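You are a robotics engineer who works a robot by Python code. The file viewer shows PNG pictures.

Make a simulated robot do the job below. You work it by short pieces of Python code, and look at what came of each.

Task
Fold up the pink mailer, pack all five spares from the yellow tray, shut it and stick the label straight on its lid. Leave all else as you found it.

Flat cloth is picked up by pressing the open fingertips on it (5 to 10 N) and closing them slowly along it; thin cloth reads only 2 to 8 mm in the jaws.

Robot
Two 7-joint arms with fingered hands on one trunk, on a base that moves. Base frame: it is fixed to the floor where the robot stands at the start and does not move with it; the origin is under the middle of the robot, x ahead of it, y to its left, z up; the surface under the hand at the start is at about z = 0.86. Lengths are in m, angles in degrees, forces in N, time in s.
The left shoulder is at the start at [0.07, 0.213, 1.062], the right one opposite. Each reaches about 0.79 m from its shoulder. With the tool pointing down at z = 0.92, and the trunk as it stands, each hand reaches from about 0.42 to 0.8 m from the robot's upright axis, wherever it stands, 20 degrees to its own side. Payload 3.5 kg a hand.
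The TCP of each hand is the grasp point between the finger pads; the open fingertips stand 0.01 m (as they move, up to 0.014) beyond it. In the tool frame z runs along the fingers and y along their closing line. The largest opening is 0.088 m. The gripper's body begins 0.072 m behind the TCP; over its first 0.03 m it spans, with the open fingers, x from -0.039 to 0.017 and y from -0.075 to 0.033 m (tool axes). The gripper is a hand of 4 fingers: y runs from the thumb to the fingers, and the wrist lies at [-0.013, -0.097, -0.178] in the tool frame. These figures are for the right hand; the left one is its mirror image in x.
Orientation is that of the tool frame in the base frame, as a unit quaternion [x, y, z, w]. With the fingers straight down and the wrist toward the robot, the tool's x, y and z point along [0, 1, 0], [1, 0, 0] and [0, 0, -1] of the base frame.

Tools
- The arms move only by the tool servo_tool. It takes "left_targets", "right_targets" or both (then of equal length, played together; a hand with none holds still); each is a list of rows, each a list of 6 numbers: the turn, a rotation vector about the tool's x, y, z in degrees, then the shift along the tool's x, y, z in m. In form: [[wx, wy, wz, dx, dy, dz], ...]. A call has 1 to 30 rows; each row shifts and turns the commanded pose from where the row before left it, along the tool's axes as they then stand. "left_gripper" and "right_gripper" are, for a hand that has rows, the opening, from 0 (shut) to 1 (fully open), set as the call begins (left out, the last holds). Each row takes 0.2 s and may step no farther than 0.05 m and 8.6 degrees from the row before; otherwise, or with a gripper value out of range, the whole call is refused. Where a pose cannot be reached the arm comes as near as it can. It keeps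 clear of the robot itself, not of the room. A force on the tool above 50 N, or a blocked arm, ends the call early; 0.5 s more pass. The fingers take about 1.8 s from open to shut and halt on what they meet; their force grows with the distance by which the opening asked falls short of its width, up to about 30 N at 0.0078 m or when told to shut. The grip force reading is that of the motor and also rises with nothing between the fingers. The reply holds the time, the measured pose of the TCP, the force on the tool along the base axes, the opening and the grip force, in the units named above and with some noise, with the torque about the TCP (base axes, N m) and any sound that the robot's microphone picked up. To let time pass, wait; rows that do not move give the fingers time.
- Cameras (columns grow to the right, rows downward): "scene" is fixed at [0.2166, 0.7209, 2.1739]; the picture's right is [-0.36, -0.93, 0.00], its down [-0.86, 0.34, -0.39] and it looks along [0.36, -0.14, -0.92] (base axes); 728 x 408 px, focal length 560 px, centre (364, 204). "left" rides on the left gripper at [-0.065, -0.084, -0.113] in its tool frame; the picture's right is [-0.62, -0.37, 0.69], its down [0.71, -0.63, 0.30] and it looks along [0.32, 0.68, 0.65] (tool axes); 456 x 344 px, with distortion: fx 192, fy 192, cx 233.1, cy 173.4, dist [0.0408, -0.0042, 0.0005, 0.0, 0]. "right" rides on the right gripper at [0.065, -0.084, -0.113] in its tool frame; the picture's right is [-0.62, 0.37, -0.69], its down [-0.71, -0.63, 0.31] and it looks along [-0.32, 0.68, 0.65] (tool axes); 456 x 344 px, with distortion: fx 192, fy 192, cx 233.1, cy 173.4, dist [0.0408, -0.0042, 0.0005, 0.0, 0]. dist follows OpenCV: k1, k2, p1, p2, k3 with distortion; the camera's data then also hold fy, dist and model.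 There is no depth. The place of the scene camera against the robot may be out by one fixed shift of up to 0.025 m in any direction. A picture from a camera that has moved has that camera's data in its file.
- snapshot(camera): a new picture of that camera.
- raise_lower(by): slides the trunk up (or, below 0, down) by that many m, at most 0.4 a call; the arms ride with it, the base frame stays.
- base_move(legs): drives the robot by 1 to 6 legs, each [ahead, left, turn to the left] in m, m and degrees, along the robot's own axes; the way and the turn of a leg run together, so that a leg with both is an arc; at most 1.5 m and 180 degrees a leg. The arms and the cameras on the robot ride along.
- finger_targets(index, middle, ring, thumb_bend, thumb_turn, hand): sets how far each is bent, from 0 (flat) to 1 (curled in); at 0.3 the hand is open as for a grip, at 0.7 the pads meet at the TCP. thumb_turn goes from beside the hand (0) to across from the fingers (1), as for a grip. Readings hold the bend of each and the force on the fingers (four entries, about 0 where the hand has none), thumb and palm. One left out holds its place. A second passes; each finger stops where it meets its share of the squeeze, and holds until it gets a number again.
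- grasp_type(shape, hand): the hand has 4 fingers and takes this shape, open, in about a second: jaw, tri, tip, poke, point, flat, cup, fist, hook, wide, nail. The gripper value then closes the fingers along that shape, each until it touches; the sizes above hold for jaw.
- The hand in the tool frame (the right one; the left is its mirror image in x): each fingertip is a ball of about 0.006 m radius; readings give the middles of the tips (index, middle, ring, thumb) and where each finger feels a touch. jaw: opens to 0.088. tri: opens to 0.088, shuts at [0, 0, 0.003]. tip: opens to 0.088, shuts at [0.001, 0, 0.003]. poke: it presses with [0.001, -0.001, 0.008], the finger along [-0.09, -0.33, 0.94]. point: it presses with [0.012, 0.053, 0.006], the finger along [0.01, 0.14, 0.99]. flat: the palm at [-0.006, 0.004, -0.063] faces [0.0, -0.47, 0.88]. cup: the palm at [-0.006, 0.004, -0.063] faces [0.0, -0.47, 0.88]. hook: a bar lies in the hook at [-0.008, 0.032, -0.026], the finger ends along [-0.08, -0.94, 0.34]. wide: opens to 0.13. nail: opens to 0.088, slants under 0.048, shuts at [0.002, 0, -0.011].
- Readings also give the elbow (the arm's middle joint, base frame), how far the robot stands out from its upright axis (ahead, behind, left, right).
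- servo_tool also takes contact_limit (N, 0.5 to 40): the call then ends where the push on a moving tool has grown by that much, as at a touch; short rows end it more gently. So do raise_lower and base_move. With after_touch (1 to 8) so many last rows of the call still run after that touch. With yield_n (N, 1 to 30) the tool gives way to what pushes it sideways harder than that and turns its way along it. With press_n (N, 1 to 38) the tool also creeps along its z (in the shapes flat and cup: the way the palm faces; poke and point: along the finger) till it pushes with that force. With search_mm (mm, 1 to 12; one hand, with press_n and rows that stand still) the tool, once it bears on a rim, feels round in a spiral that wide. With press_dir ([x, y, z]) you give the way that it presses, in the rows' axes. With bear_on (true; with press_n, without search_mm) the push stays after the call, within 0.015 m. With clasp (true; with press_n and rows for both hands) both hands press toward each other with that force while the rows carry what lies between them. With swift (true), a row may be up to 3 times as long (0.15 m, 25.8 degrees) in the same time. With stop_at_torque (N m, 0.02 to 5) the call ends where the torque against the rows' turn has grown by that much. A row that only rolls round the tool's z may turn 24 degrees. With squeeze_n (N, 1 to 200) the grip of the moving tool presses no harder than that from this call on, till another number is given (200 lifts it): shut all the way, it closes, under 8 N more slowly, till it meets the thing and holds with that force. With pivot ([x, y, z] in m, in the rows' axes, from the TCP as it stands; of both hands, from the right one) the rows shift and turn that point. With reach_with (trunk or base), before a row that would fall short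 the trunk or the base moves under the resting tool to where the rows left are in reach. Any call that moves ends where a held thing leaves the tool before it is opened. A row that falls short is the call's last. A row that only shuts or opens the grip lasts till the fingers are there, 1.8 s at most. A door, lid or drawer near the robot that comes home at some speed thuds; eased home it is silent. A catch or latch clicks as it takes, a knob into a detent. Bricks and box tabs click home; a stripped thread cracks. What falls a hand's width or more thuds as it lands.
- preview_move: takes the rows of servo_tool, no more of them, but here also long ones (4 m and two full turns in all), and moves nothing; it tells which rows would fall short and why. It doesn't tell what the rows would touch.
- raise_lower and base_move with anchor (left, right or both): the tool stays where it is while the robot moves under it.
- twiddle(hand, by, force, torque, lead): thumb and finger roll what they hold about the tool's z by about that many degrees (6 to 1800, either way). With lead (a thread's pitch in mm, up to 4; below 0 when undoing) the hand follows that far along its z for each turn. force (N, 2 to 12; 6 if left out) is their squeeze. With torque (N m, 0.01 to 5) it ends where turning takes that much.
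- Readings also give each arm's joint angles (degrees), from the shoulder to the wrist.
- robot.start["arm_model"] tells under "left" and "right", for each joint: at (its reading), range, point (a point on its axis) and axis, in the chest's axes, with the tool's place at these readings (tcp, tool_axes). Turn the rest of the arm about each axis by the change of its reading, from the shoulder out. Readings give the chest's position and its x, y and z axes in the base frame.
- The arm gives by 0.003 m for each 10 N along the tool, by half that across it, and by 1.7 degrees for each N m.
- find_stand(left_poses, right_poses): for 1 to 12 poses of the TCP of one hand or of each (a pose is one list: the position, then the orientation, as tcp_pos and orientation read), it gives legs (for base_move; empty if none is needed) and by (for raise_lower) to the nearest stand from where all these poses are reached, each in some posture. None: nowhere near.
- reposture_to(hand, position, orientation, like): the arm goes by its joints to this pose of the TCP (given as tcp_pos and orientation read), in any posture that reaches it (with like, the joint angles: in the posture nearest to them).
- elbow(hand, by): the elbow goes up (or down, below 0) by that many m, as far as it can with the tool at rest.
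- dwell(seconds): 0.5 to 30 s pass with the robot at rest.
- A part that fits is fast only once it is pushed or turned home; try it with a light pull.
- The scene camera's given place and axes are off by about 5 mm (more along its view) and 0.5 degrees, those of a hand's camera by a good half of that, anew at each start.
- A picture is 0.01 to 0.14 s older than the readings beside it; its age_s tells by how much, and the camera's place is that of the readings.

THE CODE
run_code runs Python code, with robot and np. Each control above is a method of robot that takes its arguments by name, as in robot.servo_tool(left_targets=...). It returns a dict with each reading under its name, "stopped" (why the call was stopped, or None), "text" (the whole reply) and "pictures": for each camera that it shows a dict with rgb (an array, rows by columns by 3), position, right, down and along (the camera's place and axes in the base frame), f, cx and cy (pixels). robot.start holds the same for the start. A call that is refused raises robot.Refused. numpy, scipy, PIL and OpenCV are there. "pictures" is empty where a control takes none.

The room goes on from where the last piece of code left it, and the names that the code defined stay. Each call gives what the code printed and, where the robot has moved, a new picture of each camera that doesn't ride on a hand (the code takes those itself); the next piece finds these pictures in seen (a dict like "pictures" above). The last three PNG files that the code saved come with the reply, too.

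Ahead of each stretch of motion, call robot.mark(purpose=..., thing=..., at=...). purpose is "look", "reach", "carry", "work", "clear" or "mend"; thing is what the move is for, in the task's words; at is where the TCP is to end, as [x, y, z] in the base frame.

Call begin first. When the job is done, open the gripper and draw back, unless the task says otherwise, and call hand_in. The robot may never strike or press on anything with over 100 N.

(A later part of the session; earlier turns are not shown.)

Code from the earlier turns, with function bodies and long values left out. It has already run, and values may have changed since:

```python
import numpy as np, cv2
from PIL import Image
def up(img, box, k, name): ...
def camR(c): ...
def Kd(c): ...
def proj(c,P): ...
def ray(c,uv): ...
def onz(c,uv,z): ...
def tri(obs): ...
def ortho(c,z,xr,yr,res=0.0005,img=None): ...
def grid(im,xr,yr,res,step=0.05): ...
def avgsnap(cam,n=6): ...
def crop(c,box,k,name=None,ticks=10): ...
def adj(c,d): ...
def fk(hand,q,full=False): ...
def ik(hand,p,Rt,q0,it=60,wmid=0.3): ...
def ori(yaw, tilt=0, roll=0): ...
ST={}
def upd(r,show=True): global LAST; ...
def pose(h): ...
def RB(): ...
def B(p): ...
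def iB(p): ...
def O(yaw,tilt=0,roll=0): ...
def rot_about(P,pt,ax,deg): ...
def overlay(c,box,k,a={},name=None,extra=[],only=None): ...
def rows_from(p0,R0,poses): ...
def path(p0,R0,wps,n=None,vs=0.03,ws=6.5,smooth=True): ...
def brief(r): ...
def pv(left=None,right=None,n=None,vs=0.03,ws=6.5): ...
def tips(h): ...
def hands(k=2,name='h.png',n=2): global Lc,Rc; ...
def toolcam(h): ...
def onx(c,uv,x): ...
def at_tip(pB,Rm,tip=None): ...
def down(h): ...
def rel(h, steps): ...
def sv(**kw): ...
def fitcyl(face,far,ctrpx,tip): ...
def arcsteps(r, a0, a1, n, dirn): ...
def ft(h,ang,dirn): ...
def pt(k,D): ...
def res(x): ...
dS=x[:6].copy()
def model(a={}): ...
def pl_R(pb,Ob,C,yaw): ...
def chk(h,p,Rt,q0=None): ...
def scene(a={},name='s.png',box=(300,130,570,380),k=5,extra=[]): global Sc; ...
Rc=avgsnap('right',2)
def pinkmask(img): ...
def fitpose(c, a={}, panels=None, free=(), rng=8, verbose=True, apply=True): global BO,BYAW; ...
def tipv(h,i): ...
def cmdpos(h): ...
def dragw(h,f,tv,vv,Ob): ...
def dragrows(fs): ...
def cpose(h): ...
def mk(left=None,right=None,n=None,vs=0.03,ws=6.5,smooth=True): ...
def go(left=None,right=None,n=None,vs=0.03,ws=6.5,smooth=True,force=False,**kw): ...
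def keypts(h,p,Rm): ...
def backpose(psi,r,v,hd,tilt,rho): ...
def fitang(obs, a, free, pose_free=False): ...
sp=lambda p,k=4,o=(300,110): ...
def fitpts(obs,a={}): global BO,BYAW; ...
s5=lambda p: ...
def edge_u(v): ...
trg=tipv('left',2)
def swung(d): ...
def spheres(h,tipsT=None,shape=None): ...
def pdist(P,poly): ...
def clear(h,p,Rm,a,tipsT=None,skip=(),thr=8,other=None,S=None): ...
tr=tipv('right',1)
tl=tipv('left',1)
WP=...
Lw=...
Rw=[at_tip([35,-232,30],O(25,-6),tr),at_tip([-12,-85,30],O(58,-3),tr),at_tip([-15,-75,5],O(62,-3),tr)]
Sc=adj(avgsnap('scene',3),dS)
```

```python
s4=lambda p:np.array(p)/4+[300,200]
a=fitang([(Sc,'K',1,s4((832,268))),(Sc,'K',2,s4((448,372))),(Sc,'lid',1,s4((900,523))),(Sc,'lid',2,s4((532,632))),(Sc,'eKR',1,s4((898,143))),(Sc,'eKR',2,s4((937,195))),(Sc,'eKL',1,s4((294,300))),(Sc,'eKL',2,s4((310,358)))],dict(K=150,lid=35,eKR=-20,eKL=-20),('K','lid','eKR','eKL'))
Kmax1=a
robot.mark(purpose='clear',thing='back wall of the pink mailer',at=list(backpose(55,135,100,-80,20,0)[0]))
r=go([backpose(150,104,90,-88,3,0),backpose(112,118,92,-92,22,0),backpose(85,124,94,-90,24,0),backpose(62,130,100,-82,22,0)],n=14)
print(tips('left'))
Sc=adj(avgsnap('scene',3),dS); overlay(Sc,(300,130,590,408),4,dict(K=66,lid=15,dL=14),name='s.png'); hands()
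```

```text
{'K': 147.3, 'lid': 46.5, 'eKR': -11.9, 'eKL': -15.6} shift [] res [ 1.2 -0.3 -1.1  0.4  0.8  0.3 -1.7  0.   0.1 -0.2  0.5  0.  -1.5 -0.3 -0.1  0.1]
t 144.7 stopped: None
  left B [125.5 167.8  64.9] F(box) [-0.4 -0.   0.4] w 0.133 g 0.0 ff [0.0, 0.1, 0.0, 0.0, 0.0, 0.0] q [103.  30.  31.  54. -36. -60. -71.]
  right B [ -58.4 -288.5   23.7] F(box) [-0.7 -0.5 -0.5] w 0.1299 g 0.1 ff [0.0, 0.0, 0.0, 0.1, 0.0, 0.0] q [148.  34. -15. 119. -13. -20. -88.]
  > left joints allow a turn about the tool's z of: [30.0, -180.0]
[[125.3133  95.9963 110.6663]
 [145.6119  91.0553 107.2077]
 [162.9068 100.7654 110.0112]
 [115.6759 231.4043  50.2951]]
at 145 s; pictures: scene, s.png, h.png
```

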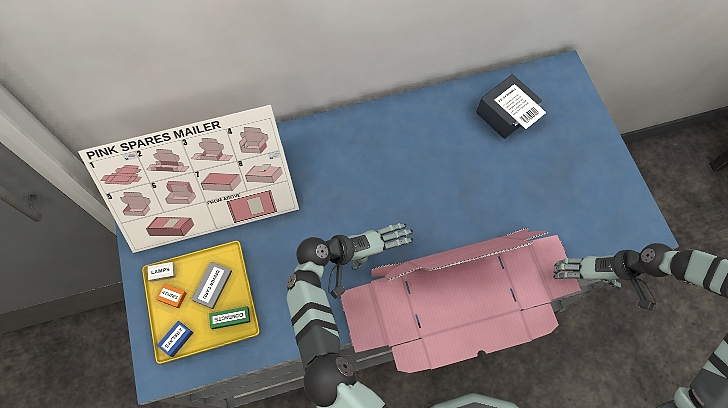

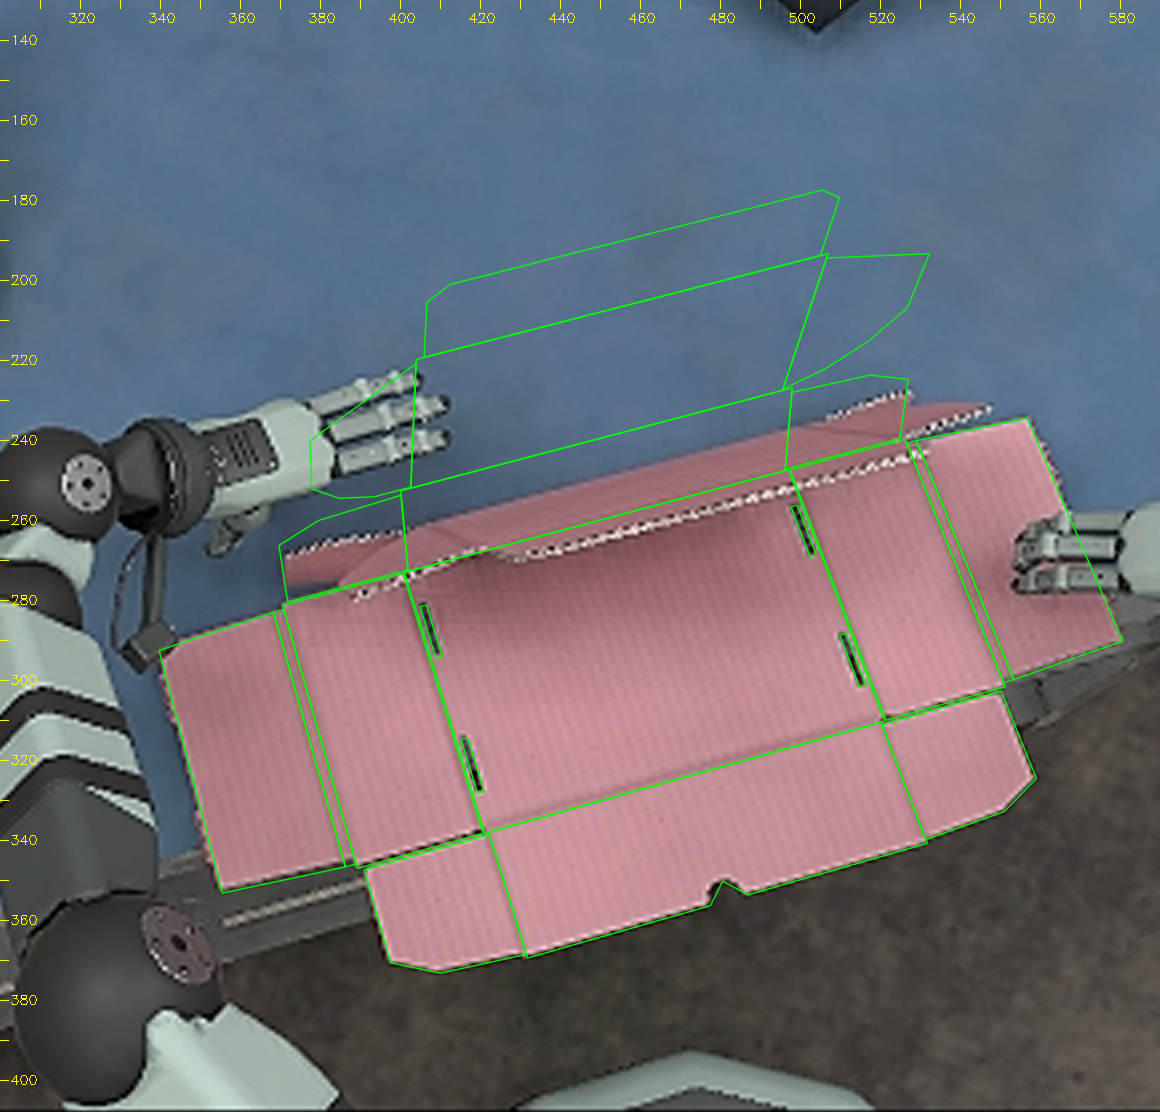

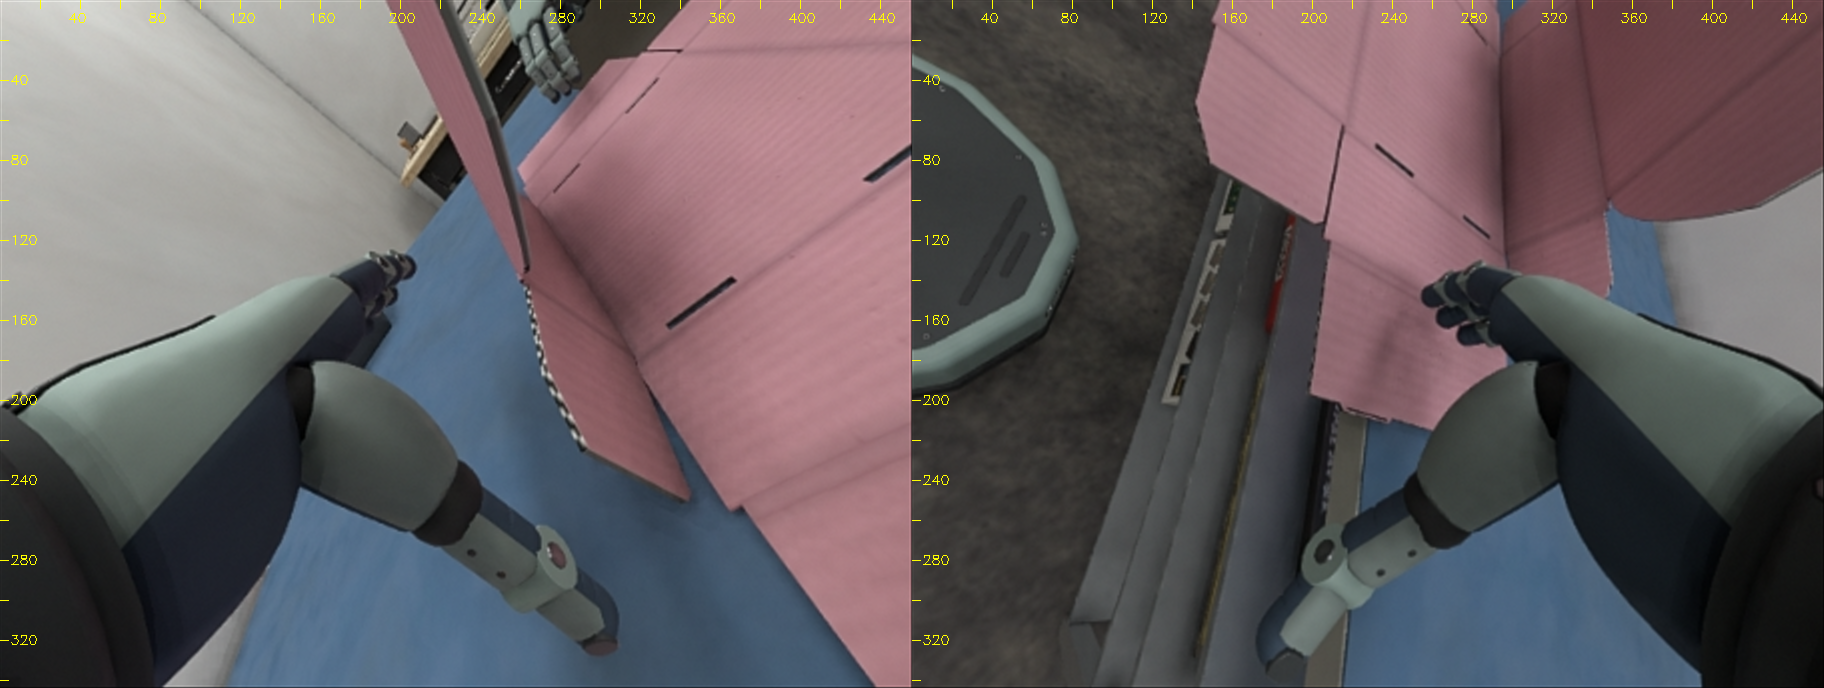

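```python
s4=lambda p:np.array(p)/4+[300,130]
a=fitang([(Sc,'eKR',2,s4((911,392))),(Sc,'eKL',2,s4((286,556))),(Sc,'dR',4,s4((990,408))),(Sc,'dL',4,s4((353,598))),(Lc,'lid',3,(261.5,136)),(Lc,'eKL',1,(344.5,249)),(Lc,'eKL',2,(293,224)),(Lc,'K',3,(318.5,181)),(Rc,'lid',0,(1607/2-456,204/2))],dict(K=86,lid=25,eKR=-8,eKL=-8,dL=8),('K','lid','eKR','eKL','dL','dR'))
A=dict(a)
overlay(Lc,(180,0,456,290),4,A,name='a.png'); overlay(Rc,(120,0,456,260),4,A,name='b.png')
```

```text
{'K': 87.7, 'lid': 23.2, 'eKR': -8.5, 'eKL': -7.4, 'dL': 11.2, 'dR': 2.4} shift [] res [ 0.7 -0.4 -0.4  0.8  0.8 -0.2  0.1 -0.1 -2.1  0.2 -0.3  3.2  0.8 -0.7 -4.1 -1.4 -1.2 -0.6]
at 145 s; pictures: a.png, b.png
```

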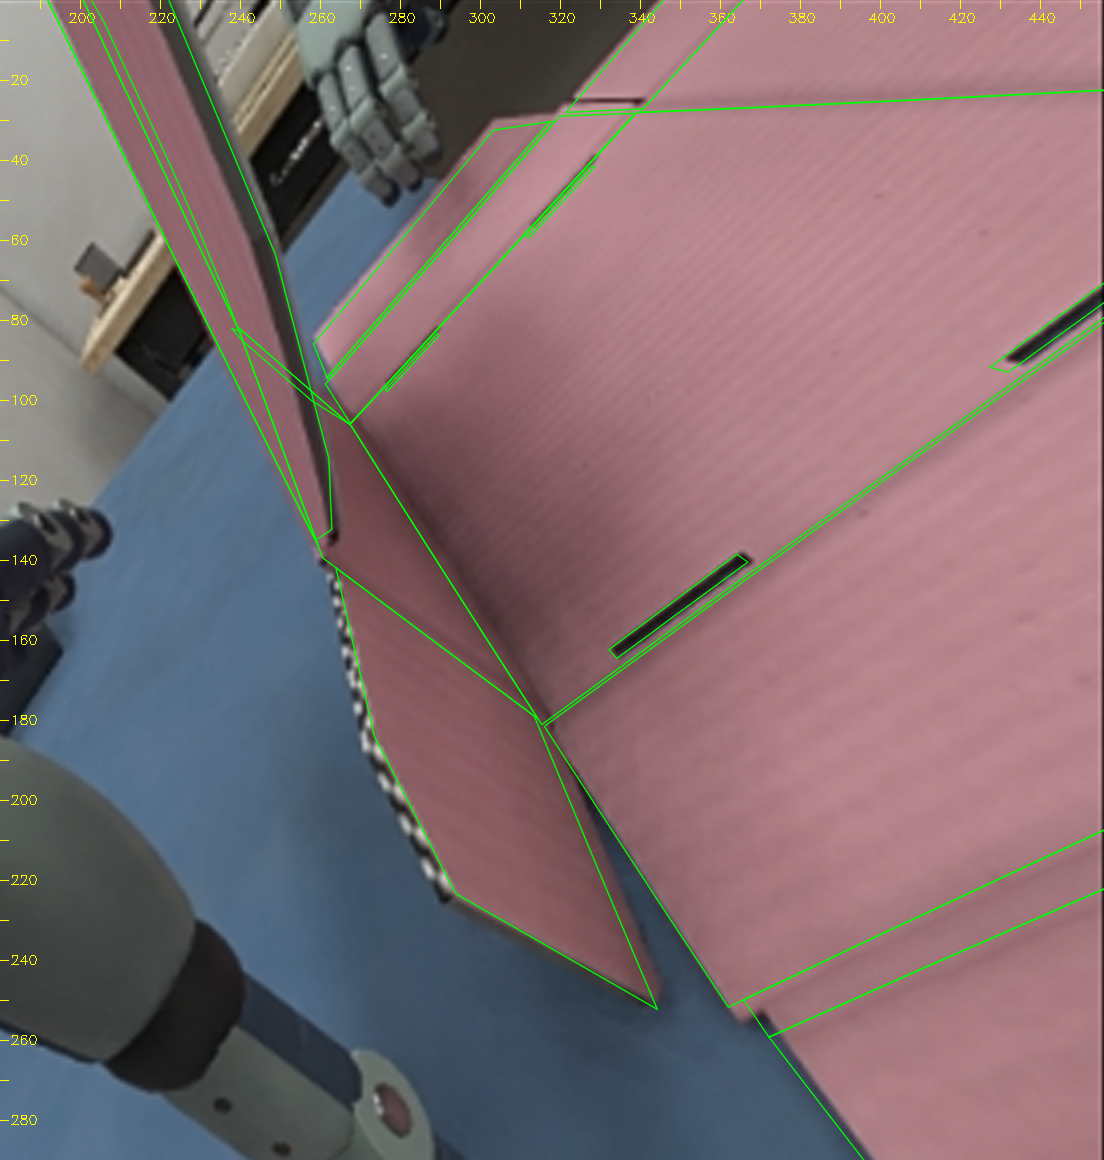

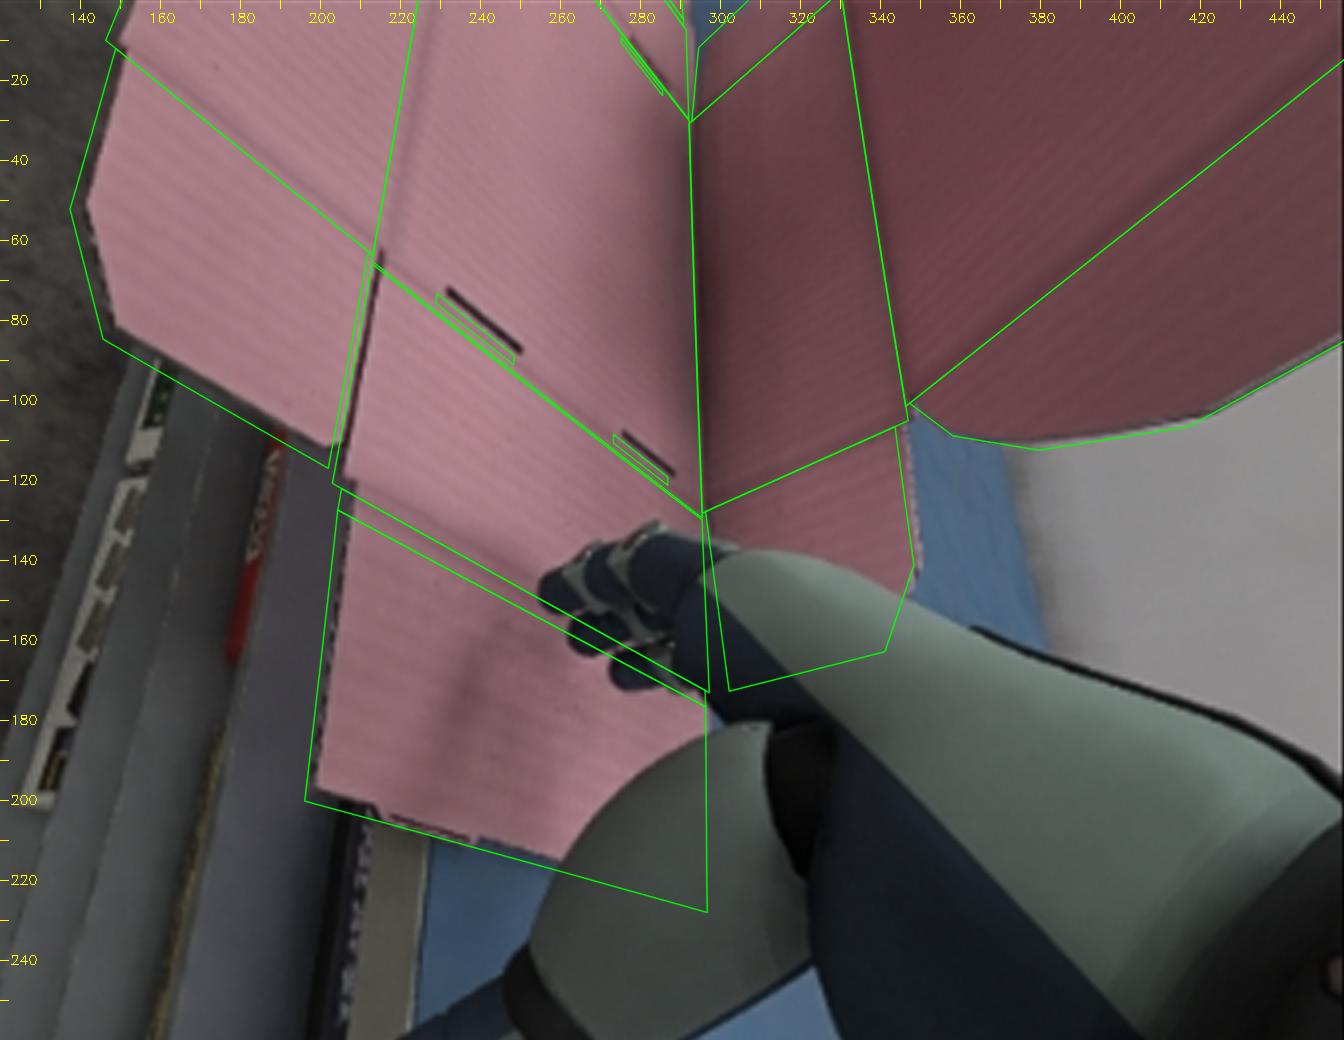

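```python
scene(A); hands()
Image.fromarray(crop(Sc,(0,0,728,408),2,ticks=20)).save('full.png')
```

```text
at 145 s; pictures: s.png, h.png, full.png
```

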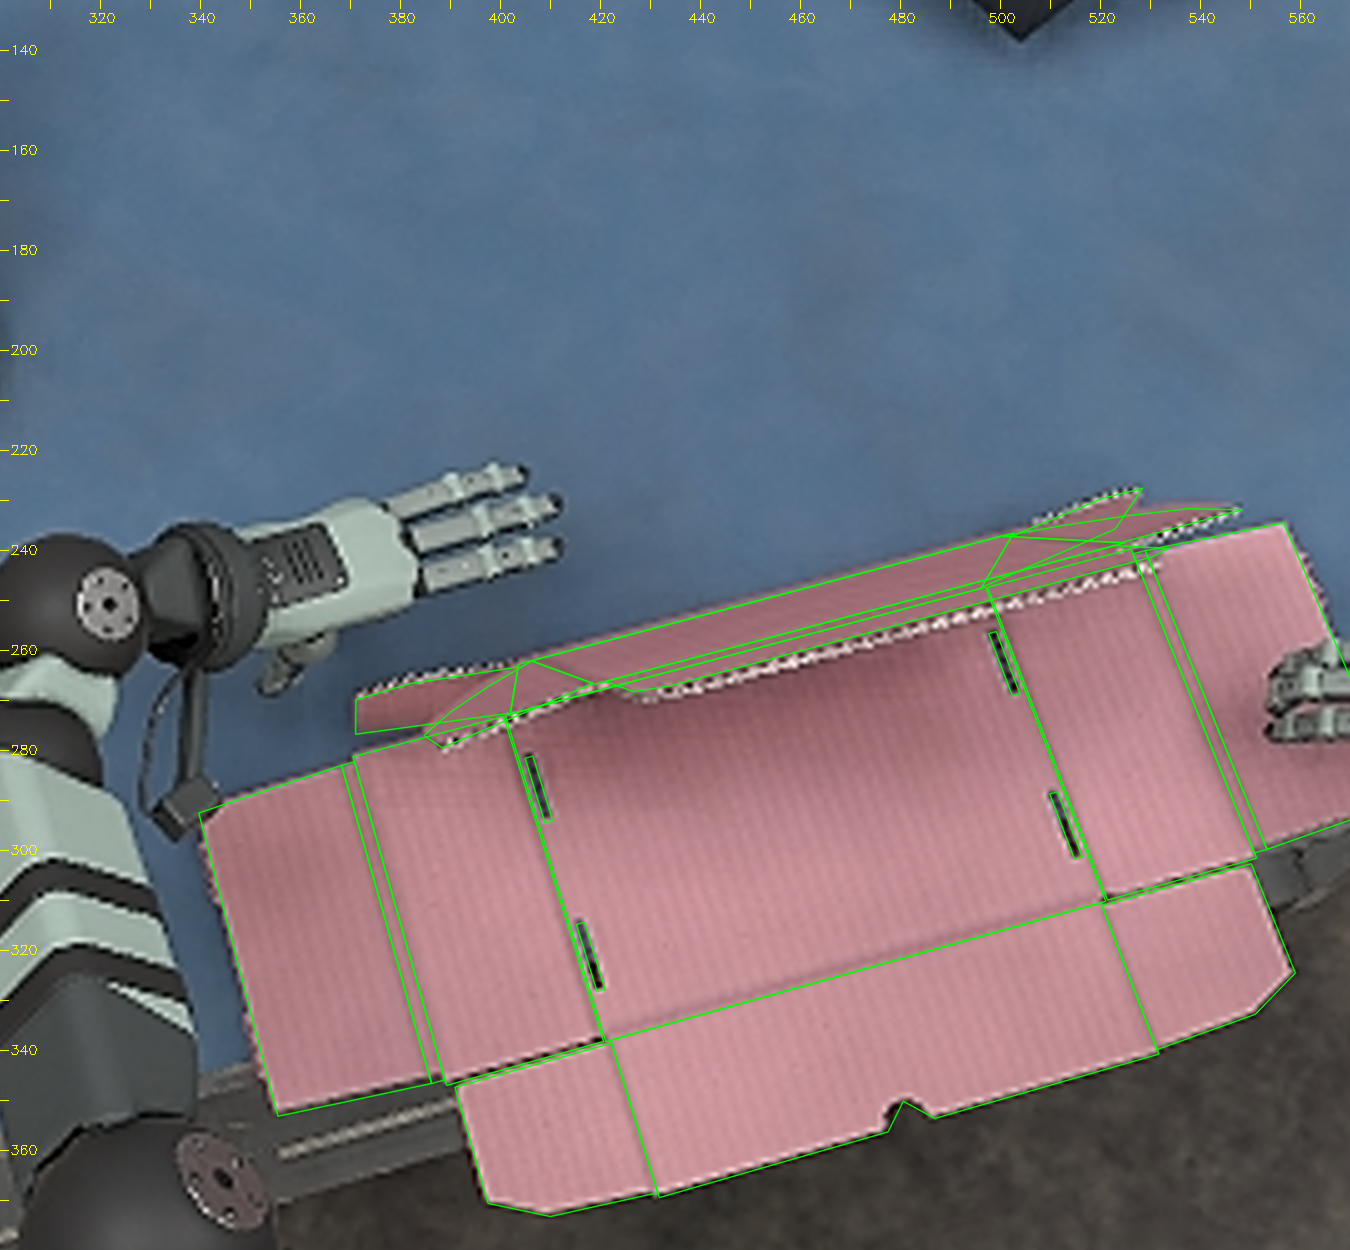

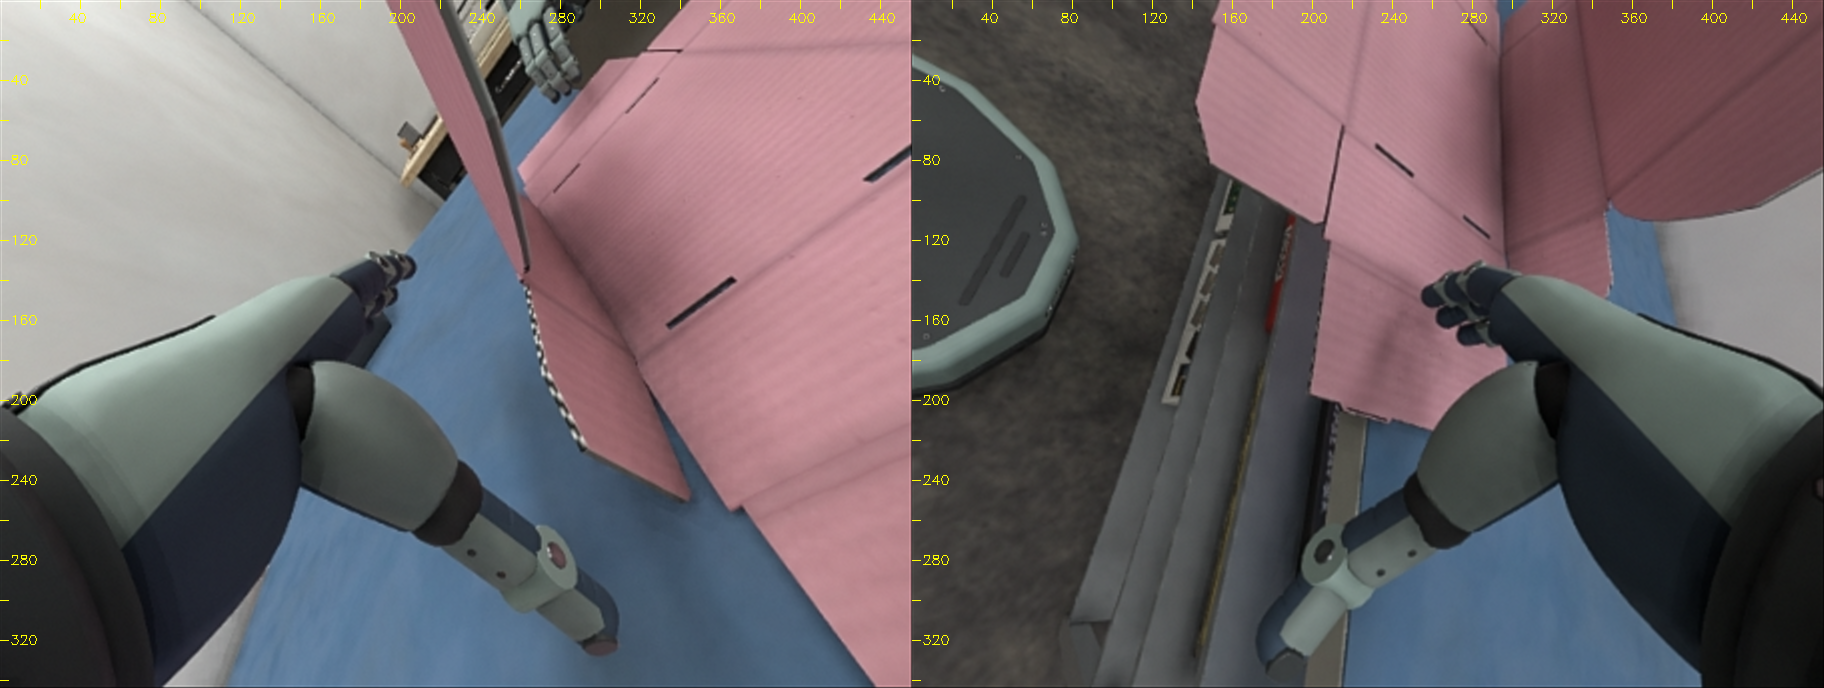

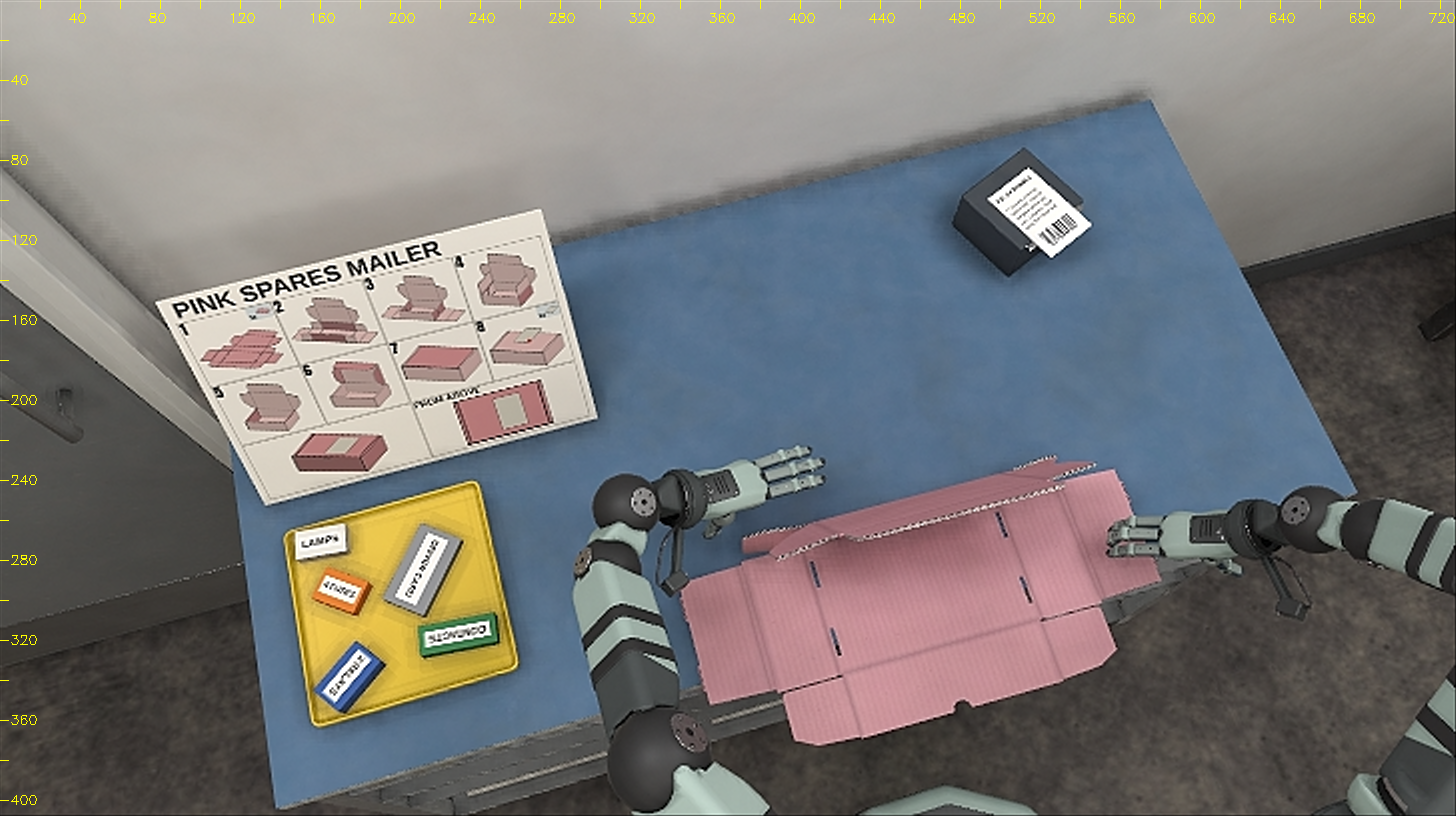

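```python
am=robot.start['arm_model']
for h in ('left','right'):
    print(h, am[h].keys() if isinstance(am[h],dict) else type(am[h]))
    print(am[h])
print(ST['trunk travel left (down, up)'], ST['chest position'], iB(ST['chest position']), ST['left_joint angles'], ST['right_joint angles'], ST['left_bend'], ST['right_bend'], ST['left_fingertips'], ST['right_fingertips'], ST['stands out'])
print(iB(ST['left_elbow']), iB(ST['right_elbow']))
```

```text
left dict_keys(['at', 'range', 'point', 'axis', 'slides', 'tcp', 'tool_axes'])
{'at': [164.04, -2.37, -82.29, 112.02, -69.19, -31.71, -23.06], 'range': [[-66.0, 170.0], [-23.0, 147.0], [-147.0, 147.0], [2.0, 144.0], [-84.0, 84.0], [-115.0, 115.0], [-172.0, 172.0]], 'point': [[0.0674, 0.1439, 0.0005], [0.0674, 0.2114, 0.0006], [0.0915, 0.2077, 0.0857], [0.1518, 0.2275, 0.2844], [0.1668, 0.444, 0.2312], [0.2319, 0.459, 0.2034], [0.2651, 0.459, 0.1596]], 'axis': [[0.0, -1.0, -0.0014], [-0.9621, -0.0004, 0.2726], [-0.2723, 0.0426, -0.9613], [-0.9519, 0.1337, 0.2756], [0.3051, 0.3317, 0.8927], [0.312, -0.9204, 0.2354], [-0.6051, -0.0015, 0.7962]], 'slides': [False, False, False, False, False, False, False], 'tcp': [0.3295, 0.4467, 0.026], 'tool_axes': [[-0.0001, 1.0, 0.0018], [1.0, 0.0001, 0.0041], [0.0041, 0.0018, -1.0]]}
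right dict_keys(['at', 'range', 'point', 'axis', 'slides', 'tcp', 'tool_axes'])
{'at': [140.52, -5.59, 58.15, 71.87, 61.93, -22.68, -10.63], 'range': [[-66.0, 170.0], [-23.0, 147.0], [-147.0, 147.0], [2.0, 144.0], [-84.0, 84.0], [-115.0, 115.0], [-172.0, 172.0]], 'point': [[0.0674, -0.1469, 0.0001], [0.0674, -0.2143, 0.0], [0.1232, -0.2058, 0.0682], [0.2638, -0.1615, 0.2157], [0.3963, 0.0184, 0.2099], [0.4585, 0.0133, 0.1733], [0.4918, 0.0134, 0.1295]], 'axis': [[0.0, -1.0, -0.0014], [0.7734, 0.0009, -0.6339], [0.6308, 0.0963, 0.7699], [-0.6896, 0.5245, 0.4994], [-0.4888, 0.1717, -0.8553], [-0.1469, -0.9826, -0.1133], [0.6049, 0.0014, -0.7963]], 'slides': [False, False, False, False, False, False, False], 'tcp': [0.5561, 0.0262, -0.0041], 'tool_axes': [[0.0001, 1.0, 0.0017], [1.0, -0.0001, 0.0039], [0.0039, 0.0017, -1.0]]}
[-0.695, 0.145] [-0.0517, 0.4181, 1.133] [-467.5778  -10.8749  270.    ] [103.4, 30.1, 30.7, 54.2, -35.5, -59.7, -70.9] [147.9, 33.6, -14.7, 119.2, -13.3, -20.4, -87.7] [0.0, 0.0, 0.0, 0.03, 0.95] [0.13, 0.15, 0.12, 0.0, 1.0] [[-0.0101, 0.0819, -0.0209], [0.0095, 0.088, -0.0157], [0.0278, 0.0819, -0.0211], [-0.0015, -0.0657, -0.0063]] [[0.0051, 0.0702, -0.0132], [-0.0089, 0.0713, -0.0117], [-0.0232, 0.0705, -0.0135], [-0.0002, -0.0697, -0.014]] [0.648, 0.265, 0.421, 0.449]
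[-146.0112  341.44    306.2   ] [-243.2833 -387.7844  459.6   ]
at 145 s; pictures: none, as the robot has not moved
```

```python
FLAT={'left':np.array([[-0.0101,0.0819,-0.0209],[0.0095,0.088,-0.0157],[0.0278,0.0819,-0.0211],[-0.0015,-0.0657,-0.0063]])}
FLAT['right']=FLAT['left']*[-1,1,1]
def arm(h,p,Rt,q0=None,dC=(0,0,0)):
    C=np.array(ST['chest position'])+RB()@np.array(dC,float)/1000; Ax=np.array(ST['chest axes']).T
    q,e,er,mg=ik(h,(p-C)@Ax,Ax.T@Rt,ST[h+'_joint angles'] if q0 is None else q0)
    T,Rc_,pts,axs=fk(h,q,True); P=iB(C+pts@Ax.T)
    return q,e,er,mg,P
trf=FLAT['right'][1]
for dz in (0,70,120):
  for hd in (0,25,45,70):
    for tilt in (-35,-45):
        p,Rm=at_tip([10,0,7],O(hd,tilt),trf); q,e,er,mg,P=arm('right',p,Rm,dC=(0,0,dz))
        print(dz,hd,tilt,np.round(q),'err %.3f %.1f mg %.0f'%(e,er,mg),'elbow',np.round(P[3]),'j5',np.round(P[4]),'wrist',np.round(P[5]))
```

```text
0 0 -35 [128.  -4.  49. 100.  42. -29.  14.] err 0.000 0.0 mg 19 elbow [-155. -180.  436.] j5 [-84. -11. 308.] wrist [-48.  -3. 246.]
0 0 -45 [128.  -6.  43.  90.  37. -45.  10.] err 0.000 0.0 mg 17 elbow [-154. -169.  430.] j5 [-49. -12. 310.] wrist [ -6.  -3. 252.]
0 25 -35 [130.  -1.  45. 103.  38. -28. -12.] err 0.000 0.0 mg 22 elbow [-158. -195.  443.] j5 [-77. -36. 308.] wrist [-42. -28. 246.]
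0 25 -45 [129.  -7.  41.  90.  38. -46. -17.] err 0.000 0.0 mg 16 elbow [-157. -164.  434.] j5 [-48. -14. 309.] wrist [ -3. -10. 252.]
0 45 -35 [131.  -0.  41. 102.  35. -30. -34.] err 0.000 0.0 mg 23 elbow [-159. -201.  446.] j5 [-66. -52. 308.] wrist [-29. -44. 246.]
0 45 -45 [129.  -8.  39.  90.  39. -46. -38.] err 0.000 0.0 mg 15 elbow [-159. -160.  435.] j5 [-45. -15. 308.] wrist [  1. -14. 252.]
0 70 -35 [131.  -1.  37.  98.  31. -33. -61.] err 0.000 0.0 mg 22 elbow [-158. -200.  444.] j5 [-47. -64. 306.] wrist [ -7. -56. 246.]
0 70 -45 [129. -10.  37.  88.  40. -44. -65.] err 0.000 0.0 mg 13 elbow [-160. -154.  434.] j5 [-40. -14. 307.] wrist [  7. -16. 252.]
70 0 -35 [117.  -5.  47.  97.  43. -20.  12.] err 0.000 0.0 mg 18 elbow [-128. -173.  454.] j5 [-74.  -8. 313.] wrist [-48.  -3. 246.]
70 0 -45 [117.  -7.  43.  87.  39. -36.   8.] err 0.000 0.0 mg 16 elbow [-129. -163.  451.] j5 [-40.  -9. 316.] wrist [ -6.  -3. 252.]
70 25 -35 [119.  -2.  43. 100.  39. -19. -14.] err 0.000 0.0 mg 21 elbow [-129. -188.  462.] j5 [-67. -33. 313.] wrist [-42. -28. 246.]
70 25 -45 [118.  -8.  40.  87.  40. -37. -18.] err 0.000 0.0 mg 15 elbow [-131. -160.  455.] j5 [-39. -11. 315.] wrist [ -3. -10. 252.]
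70 45 -35 [120.  -1.  40.  99.  35. -21. -36.] err 0.000 0.0 mg 22 elbow [-130. -194.  466.] j5 [-56. -49. 313.] wrist [-29. -44. 246.]
70 45 -45 [118.  -9.  39.  87.  41. -37. -39.] err 0.000 0.0 mg 14 elbow [-132. -156.  456.] j5 [-36. -12. 314.] wrist [  1. -14. 252.]
70 70 -35 [120.  -2.  36.  95.  31. -25. -63.] err 0.000 0.0 mg 21 elbow [-130. -194.  466.] j5 [-38. -62. 311.] wrist [ -7. -56. 246.]
70 70 -45 [118. -10.  37.  85.  42. -36. -66.] err 0.000 0.0 mg 13 elbow [-133. -151.  455.] j5 [-32. -11. 313.] wrist [  7. -16. 252.]
120 0 -35 [108.  -6.  46.  93.  44. -14.   9.] err 0.000 0.0 mg 17 elbow [-114. -169.  461.] j5 [-68.  -6. 315.] wrist [-48.  -3. 246.]
120 0 -45 [108.  -8.  42.  83.  40. -32.   5.] err 0.000 0.0 mg 15 elbow [-116. -159.  461.] j5 [-35.  -6. 319.] wrist [ -6.  -3. 252.]
120 25 -35 [110.  -3.  42.  95.  40. -14. -17.] err 0.000 0.0 mg 20 elbow [-114. -183.  470.] j5 [-61. -31. 315.] wrist [-42. -28. 246.]
120 25 -45 [109.  -9.  39.  83.  41. -32. -21.] err 0.000 0.0 mg 14 elbow [-118. -155.  464.] j5 [-34.  -9. 318.] wrist [ -3. -10. 252.]
120 45 -35 [111.  -2.  39.  95.  36. -16. -38.] err 0.000 0.0 mg 21 elbow [-114. -190.  475.] j5 [-50. -48. 315.] wrist [-29. -44. 246.]
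120 45 -45 [110. -10.  38.  82.  42. -32. -41.] err 0.000 0.0 mg 13 elbow [-119. -152.  465.] j5 [-31. -10. 317.] wrist [  1. -14. 252.]
120 70 -35 [112.  -2.  35.  91.  32. -20. -65.] err 0.000 0.0 mg 21 elbow [-115. -190.  476.] j5 [-32. -60. 313.] wrist [ -7. -56. 246.]
120 70 -45 [110. -11.  36.  81.  43. -31. -67.] err 0.000 0.0 mg 12 elbow [-120. -148.  465.] j5 [-26. -10. 316.] wrist [  7. -16. 252.]
at 145 s; pictures: none, as the robot has not moved
```

```python
def cs(a): return np.cos(np.radians(a)),np.sin(np.radians(a))
def touchpose(h,Rm,P0,er,nrm,r,along,T=None,off=7.6,use=(0,1,2),ea=None):
    # places the fingertip that is nearest to a panel at radius r, 'off' outside of it. P0: point on hinge; er: radial dir; nrm: outer normal; along: offset vector
    T=np.array(ST[h+'_fingertips'] if T is None else T)[list(use)]; Q=(T@Rm.T)@RB()*1000
    d=Q@nrm; wt=np.exp(-(d-d.min())/3); wt/=wt.sum(); qc=wt@Q
    tgt=np.array(P0,float)+r*np.array(er)+np.array(along,float)
    p=tgt-qc; p=p+np.array(nrm)*(off-((p+Q-P0)@nrm).min())
    return (B(p),Rm)
DU=2.0
def wallK(h,psi,r,v,hd,tilt,roll=0,off=7.6):
    c,s=cs(psi); return touchpose(h,O(hd,tilt,roll),np.array([81.5+DU,0,0]),np.array([c,0,s]),np.array([s,0,-c]),r,[0,v,0],off=off)
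def wallF(h,psi,r,v,hd,tilt,roll=0,off=7.6):
    c,s=cs(psi); return touchpose(h,O(hd,tilt,roll),np.array([-81.5+DU,0,0]),np.array([-c,0,s]),np.array([-s,0,-c]),r,[0,v,0],off=off)
def earP(h,su,sv_,e,r,w,hd,tilt,roll=0,off=7.6,u0=82):
    c,s=cs(e); return touchpose(h,O(hd,tilt,roll),np.array([su*u0+DU,sv_*122.6,0]),np.array([-su*s,sv_*c,0]),np.array([su*c,sv_*s,0]),r,[0,0,w],off=off)
def wallS(h,sv_,S,r,u,hd,tilt,roll=0,off=7.6):
    c,s=cs(S); return touchpose(h,O(hd,tilt,roll),np.array([0,sv_*126,0]),np.array([0,sv_*c,s]),np.array([0,sv_*s,-c]),r,[u,0,0],off=off)
trw=tipv('right',1); RH=at_tip([-3,-5,7],O(25,-45),trw)
plan=[('K88',wallK('left',88,58,85,-98,2),dict(A)),
('K135',wallK('left',135,58,85,-98,2),dict(A,K=135,lid=-47)),
('e-7',earP('left',1,1,-7,52,25,-92,-2),dict(A,K=85,lid=-5)),
('e45',earP('left',1,1,45,52,25,-90,-2),dict(A,K=88,lid=-5,eKL=45)),
('e90',earP('left',1,1,90,45,25,-85,-2),dict(A,K=88,lid=-5,eKL=90)),
('e138',earP('left',1,1,138,50,25,-80,-2),dict(A,K=85,lid=-5,eKL=138)),
('F0',wallF('left',0,55,70,-45,28,off=14),dict(A,K=85,lid=-5,eKL=80)),
('F0b',wallF('left',0,55,100,-55,28,off=14),dict(A,K=85,lid=-5,eKL=80)),
('F45',wallF('left',45,55,80,-45,25),dict(A,K=85,lid=-5,eKL=80,F=45)),
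('F90',wallF('left',90,55,80,-45,15),dict(A,K=85,lid=-5,eKL=80,F=90)),
('F145',wallF('left',145,55,80,-50,5),dict(A,K=85,lid=-5,eKL=80,F=145)),
('f0',earP('left',-1,1,0,52,25,-80,-2),dict(A,K=85,lid=-5,eKL=80,F=88)),
('f138',earP('left',-1,1,138,50,25,-100,-2),dict(A,K=85,lid=-5,eKL=80,F=88,eFL=138)),
('S0',wallS('left',1,0,120,-62,-45,28,off=14),dict(A,K=85,lid=-5,eKL=80,F=88,eFL=80)),
('S45',wallS('left',1,45,120,-45,-55,20),dict(A,K=85,lid=-5,eKL=80,F=88,eFL=80,SL=45)),
('S90',wallS('left',1,90,120,0,-90,25),dict(A,K=85,lid=-5,eKL=90,F=88,eFL=90,SL=90)),
('pinch',(B([0,122,30]),O(-90,0)),None)]
for dz in (0,60,120):
    q=None; print('dz',dz)
    for nm,(p,Rm),a in plan:
        q,e,er,mg,P=arm('left',p,Rm,q0=q,dC=(0,0,dz))
        print(' ',nm,np.round(q),'err %.3f mg %.0f'%(e,mg),'elb',np.round(P[3]),'wr',np.round(P[5]), clear('left',p,Rm,a,other=('right',)+RH,thr=6) if (a and dz==0) else '')
for a in (dict(A),dict(A,K=135,lid=-47),dict(A,K=85,lid=-5,F=147),dict(A,K=85,lid=-5,SL=90,pL=45,IL=45)):
    print(clear('right',*RH,a,skip=('base',),thr=15))
```

```text
dz 0
  K88 [104.  18.  20.  48. -35. -67. -78.] err 0.000 mg 41 elb [-124.  290.  311.] wr [141. 264. 208.] {'K:f0': 2}
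  K135 [114.  18.   8.  68. -39. -53. -81.] err 0.000 mg 41 elb [-136.  295.  358.] wr [ 96. 265. 197.] {'K:f0': 2}
  e-7 [102.  25.  14.  45. -36. -67. -80.] err 0.000 mg 43 elb [-135.  324.  298.] wr [127. 346. 188.] {'eKL:f0': -2}
  e45 [115.  23.  -2.  70. -41. -50. -81.] err 0.000 mg 43 elb [-148.  322.  360.] wr [ 75. 339. 188.] {'eKL:f0': 2}
  e90 [124.  19.  -7.  89. -38. -37. -83.] err 0.000 mg 42 elb [-160.  304.  404.] wr [ 29. 309. 192.] {'eKL:f0': 5, 'eKL:f1': 1}
  e138 [128.  15.  -3. 100. -31. -26. -81.] err 0.000 mg 38 elb [-163.  285.  423.] wr [  1. 260. 188.] {'eKL:f2': 0}
  F0 [  68.   63.   26.  139.  -56.   15. -148.] err 0.000 mg 5 elb [-283.  461.  192.] wr [-297.  237.   40.] {'F:f0': 5, 'F:f1': -3, 'F:f2': -6, 'eFL:f2': -1}
  F0b [  93.   72.   12.  134.  -35.   -1. -136.] err 0.000 mg 10 elb [-312.  483.  248.] wr [-266.  293.   40.] {'F:f0': 5, 'F:f1': -3, 'F:f2': 0, 'eFL:f1': -4, 'eFL:f2': -6, 'eFL:palm': 6}
  F45 [  84.   73.   21.  144.  -42.   23. -147.] err 0.059 mg 0 elb [-316.  482.  234.] wr [-283.  254.   74.] {'F:f2': -1}
  F90 [ 119.   75.   25.  144.    4.   34. -102.] err 0.088 mg 0 elb [-320.  486.  290.] wr [-211.  254.  143.] {'F:f2': -1}
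  F145 [122.  61.  38. 141.  22.  19. -80.] err 0.000 mg 3 elb [-261.  453.  335.] wr [-170.  223.  180.] {'F:f1': 1, 'F:f2': -1}
  f0 [ 127.   80.   43.  125.   49.  -20. -123.] err 0.000 mg 19 elb [-339.  490.  298.] wr [-133.  343.  188.] {'eFL:f2': -2}
  f138 [ 118.   40.   39.   98.   25.  -40. -123.] err 0.000 mg 46 elb [-187.  382.  361.] wr [ 11. 258. 188.] {'eFL:f0': 2, 'eKL:f2': 3}
  S0 [ 103.   97.   28.  116.   -8.  -19. -126.] err 0.000 mg 28 elb [-424.  496.  241.] wr [-225.  413.   40.] {'IL:f1': 0, 'IL:f2': -4, 'bench:f2': -18}
  S45 [ 106.   97.   62.  120.   30.  -22. -116.] err 0.000 mg 24 elb [-416.  497.  255.] wr [-156.  411.  165.] {'IL:f0': 1}
  S90 [ 110.   61.   51.   92.   18.  -57. -120.] err 0.000 mg 52 elb [-250.  452.  309.] wr [  3. 370. 188.] {'IL:f1': 1}
  pinch [ 116.   39.   48.   99.   26.  -33. -109.] err 0.000 mg 45 elb [-180.  375.  358.] wr [ 13. 219. 208.] 
dz 60
  K88 [ 94.  17.  21.  41. -33. -65. -82.] err 0.000 mg 39 elb [-119.  284.  326.] wr [141. 264. 208.] 
  K135 [105.  17.   8.  63. -39. -50. -84.] err 0.000 mg 40 elb [-124.  290.  374.] wr [ 96. 265. 197.] 
  e-7 [ 91.  24.  19.  36. -33. -66. -85.] err 0.000 mg 34 elb [-132.  318.  307.] wr [127. 346. 188.] 
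  e45 [105.  23.   0.  64. -40. -47. -84.] err 0.000 mg 44 elb [-136.  321.  375.] wr [ 75. 339. 188.] 
  e90 [115.  19.  -5.  84. -37. -33. -86.] err 0.000 mg 42 elb [-141.  305.  420.] wr [ 29. 309. 192.] 
  e138 [118.  16.  -1.  96. -31. -22. -84.] err 0.000 mg 39 elb [-141.  287.  437.] wr [  1. 260. 188.] 
  F0 [  57.   56.   31.  126.  -60.   13. -144.] err 0.000 mg 18 elb [-271.  439.  213.] wr [-297.  237.   40.] 
  F0b [  73.   62.   21.  121.  -48.   -2. -135.] err 0.000 mg 23 elb [-273.  459.  262.] wr [-266.  293.   40.] 
  F45 [  66.   64.   30.  139.  -51.   19. -148.] err 0.000 mg 5 elb [-288.  462.  249.] wr [-296.  232.  100.] 
  F90 [  93.   66.   29.  144.  -22.   34. -122.] err 0.010 mg 0 elb [-277.  469.  312.] wr [-245.  224.  156.] 
  F145 [111.  56.  31. 135.   6.  24. -91.] err 0.000 mg 9 elb [-232.  440.  371.] wr [-170.  223.  180.] 
  f0 [ 128.   69.   21.  121.   27.  -17. -126.] err 0.000 mg 23 elb [-303.  476.  380.] wr [-133.  343.  188.] 
  f138 [ 113.   33.   27.   95.    8.  -37. -119.] err 0.000 mg 49 elb [-163.  357.  406.] wr [ 11. 258. 188.] 
  S0 [  84.   74.   19.  103.  -44.  -17. -116.] err 0.000 mg 40 elb [-320.  484.  293.] wr [-225.  413.   40.] 
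  S45 [ 121.   93.   32.  115.   18.  -21. -122.] err 0.000 mg 29 elb [-395.  497.  310.] wr [-156.  411.  165.] 
  S90 [ 109.   53.   30.   88.  -13.  -56. -109.] err 0.000 mg 56 elb [-220.  431.  369.] wr [  3. 370. 188.] 
  pinch [ 116.   28.   26.   97.   -1.  -30. -101.] err 0.000 mg 47 elb [-155.  334.  422.] wr [ 13. 219. 208.] 
dz 120
  K88 [ 83.  15.  28.  30. -25. -68. -92.] err 0.000 mg 28 elb [-122.  271.  331.] wr [141. 264. 208.] 
  K135 [ 94.  17.  13.  55. -35. -50. -88.] err 0.000 mg 40 elb [-121.  289.  382.] wr [ 96. 265. 197.] 
  e-7 [  79.   21.   31.   24.  -15.  -70. -102.] err 0.000 mg 22 elb [-135.  300.  312.] wr [127. 346. 188.] 
  e45 [ 95.  26.  11.  58. -28. -48. -94.] err 0.000 mg 49 elb [-136.  329.  385.] wr [ 75. 339. 188.] 
  e90 [104.  23.   4.  78. -29. -32. -93.] err 0.000 mg 46 elb [-135.  321.  429.] wr [ 29. 309. 192.] 
  e138 [107.  19.   5.  89. -26. -20. -89.] err 0.000 mg 42 elb [-130.  301.  444.] wr [  1. 260. 188.] 
  F0 [  47.   49.   37.  111.  -61.   10. -137.] err 0.000 mg 23 elb [-272.  416.  234.] wr [-297.  237.   40.] 
  F0b [  58.   55.   30.  106.  -52.   -4. -131.] err 0.000 mg 32 elb [-266.  436.  273.] wr [-266.  293.   40.] 
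  F45 [  55.   57.   35.  126.  -55.   15. -143.] err 0.000 mg 18 elb [-276.  441.  271.] wr [-296.  232.  100.] 
  F90 [  78.   59.   30.  135.  -35.   30. -128.] err 0.000 mg 9 elb [-251.  449.  332.] wr [-249.  221.  160.] 
  F145 [  98.   50.   29.  127.   -7.   25. -100.] err 0.000 mg 17 elb [-207.  423.  394.] wr [-170.  223.  180.] 
  f0 [ 117.   54.    8.  115.    0.  -15. -123.] err 0.000 mg 29 elb [-237.  440.  446.] wr [-133.  343.  188.] 
  f138 [ 105.   26.   18.   88.   -8.  -34. -114.] err 0.000 mg 49 elb [-138.  327.  433.] wr [ 11. 258. 188.] 
  S0 [  59.   65.   35.   88.  -53.  -16. -111.] err 0.000 mg 31 elb [-299.  463.  298.] wr [-225.  413.   40.] 
  S45 [ 109.   78.   19.  108.  -10.  -21. -118.] err 0.000 mg 36 elb [-332.  489.  389.] wr [-156.  411.  165.] 
  S90 [  98.   47.   28.   80.  -27.  -54. -106.] err 0.000 mg 57 elb [-196.  413.  393.] wr [  3. 370. 188.] 
  pinch [107.  22.  19.  90. -13. -27. -99.] err 0.000 mg 45 elb [-133.  308.  447.] wr [ 13. 219. 208.] 
{'lid:wrist': -5, 'T:wrist': -22, 'bench:f0': 5, 'bench:f1': 4, 'bench:f2': 5}
{'K:f1': 8, 'K:f2': 6, 'lid:f1': 8, 'lid:f2': 6, 'lid:palm': 7, 'lid:wrist': 0, 'T:wrist': -6, 'bench:f0': 5, 'bench:f1': 4, 'bench:f2': 5}
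{'F:f0': 13, 'bench:f0': 5, 'bench:f1': 4, 'bench:f2': 5}
{'bench:f0': 5, 'bench:f1': 4, 'bench:f2': 5}
at 145 s; pictures: none, as the robot has not moved
```

```python
def scan(h,wps,a,start=None,thr=8,skip=(),other=None,n=None,T=None):
    p0,R0=pose(h) if start is None else start
    for i,(p,Rm) in enumerate(path(p0,R0,wps,n,0.02,5,False)):
        c=clear(h,p,Rm,a,thr=thr,skip=skip,other=other,tipsT=T)
        if c: print('  ',h[0],i,c)
wR=[at_tip([-45,-70,55],O(35,-30),trw),at_tip([-3,-5,13],O(25,-45),trw)]
wL=[wallK('left',88,60,85,-98,2,off=24)]
p0,R0_=pose('right'); scan('right',wR,A,start=(p0+[0,0,0.1],R0_)); scan('left',wL,A)
robot.mark(purpose='reach',thing='pink mailer',at=[float(x) for x in wR[-1][0]])
r=upd(robot.raise_lower(by=0.10,anchor='left'),False); brief(r)
pv(left=wL,right=wR)
```

```text
r 12 {'T:wrist': 6}
   r 13 {'T:wrist': -9}
   r 14 {'base:f0': 8, 'base:f1': 6, 'base:f2': 8, 'lid:wrist': -5, 'T:wrist': -24}
t 146.7 stopped: None
  left B [124.8 170.3  64.6] F(box) [-1.3 -1.   0.2] w 0.133 g 0.1 ff [0.0, 0.2, 0.1, 0.0, 0.0, 0.0] q [ 86.  27.  38.  41. -34. -61. -79.]
  right B [ -59.4 -288.4  122.5] F(box) [ 0.3 -1.   1. ] w 0.1299 g 0.0 ff [0.1, 0.0, 0.0, 0.0, 0.0, 0.1] q [148.  34. -14. 119. -13. -20. -88.]
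rows 11
every row is in reach
left fingertips at the last pose, as now bent (base frame): [[0.533, 0.449, 0.922], [0.55, 0.437, 0.917], [0.57, 0.439, 0.922], [0.577, 0.59, 0.902]]
right fingertips at the last pose, as now bent (base frame): [[0.406, 0.385, 0.878], [0.41, 0.372, 0.876], [0.416, 0.359, 0.878], [0.313, 0.349, 0.978]]
at 147 s; pictures: scene
```

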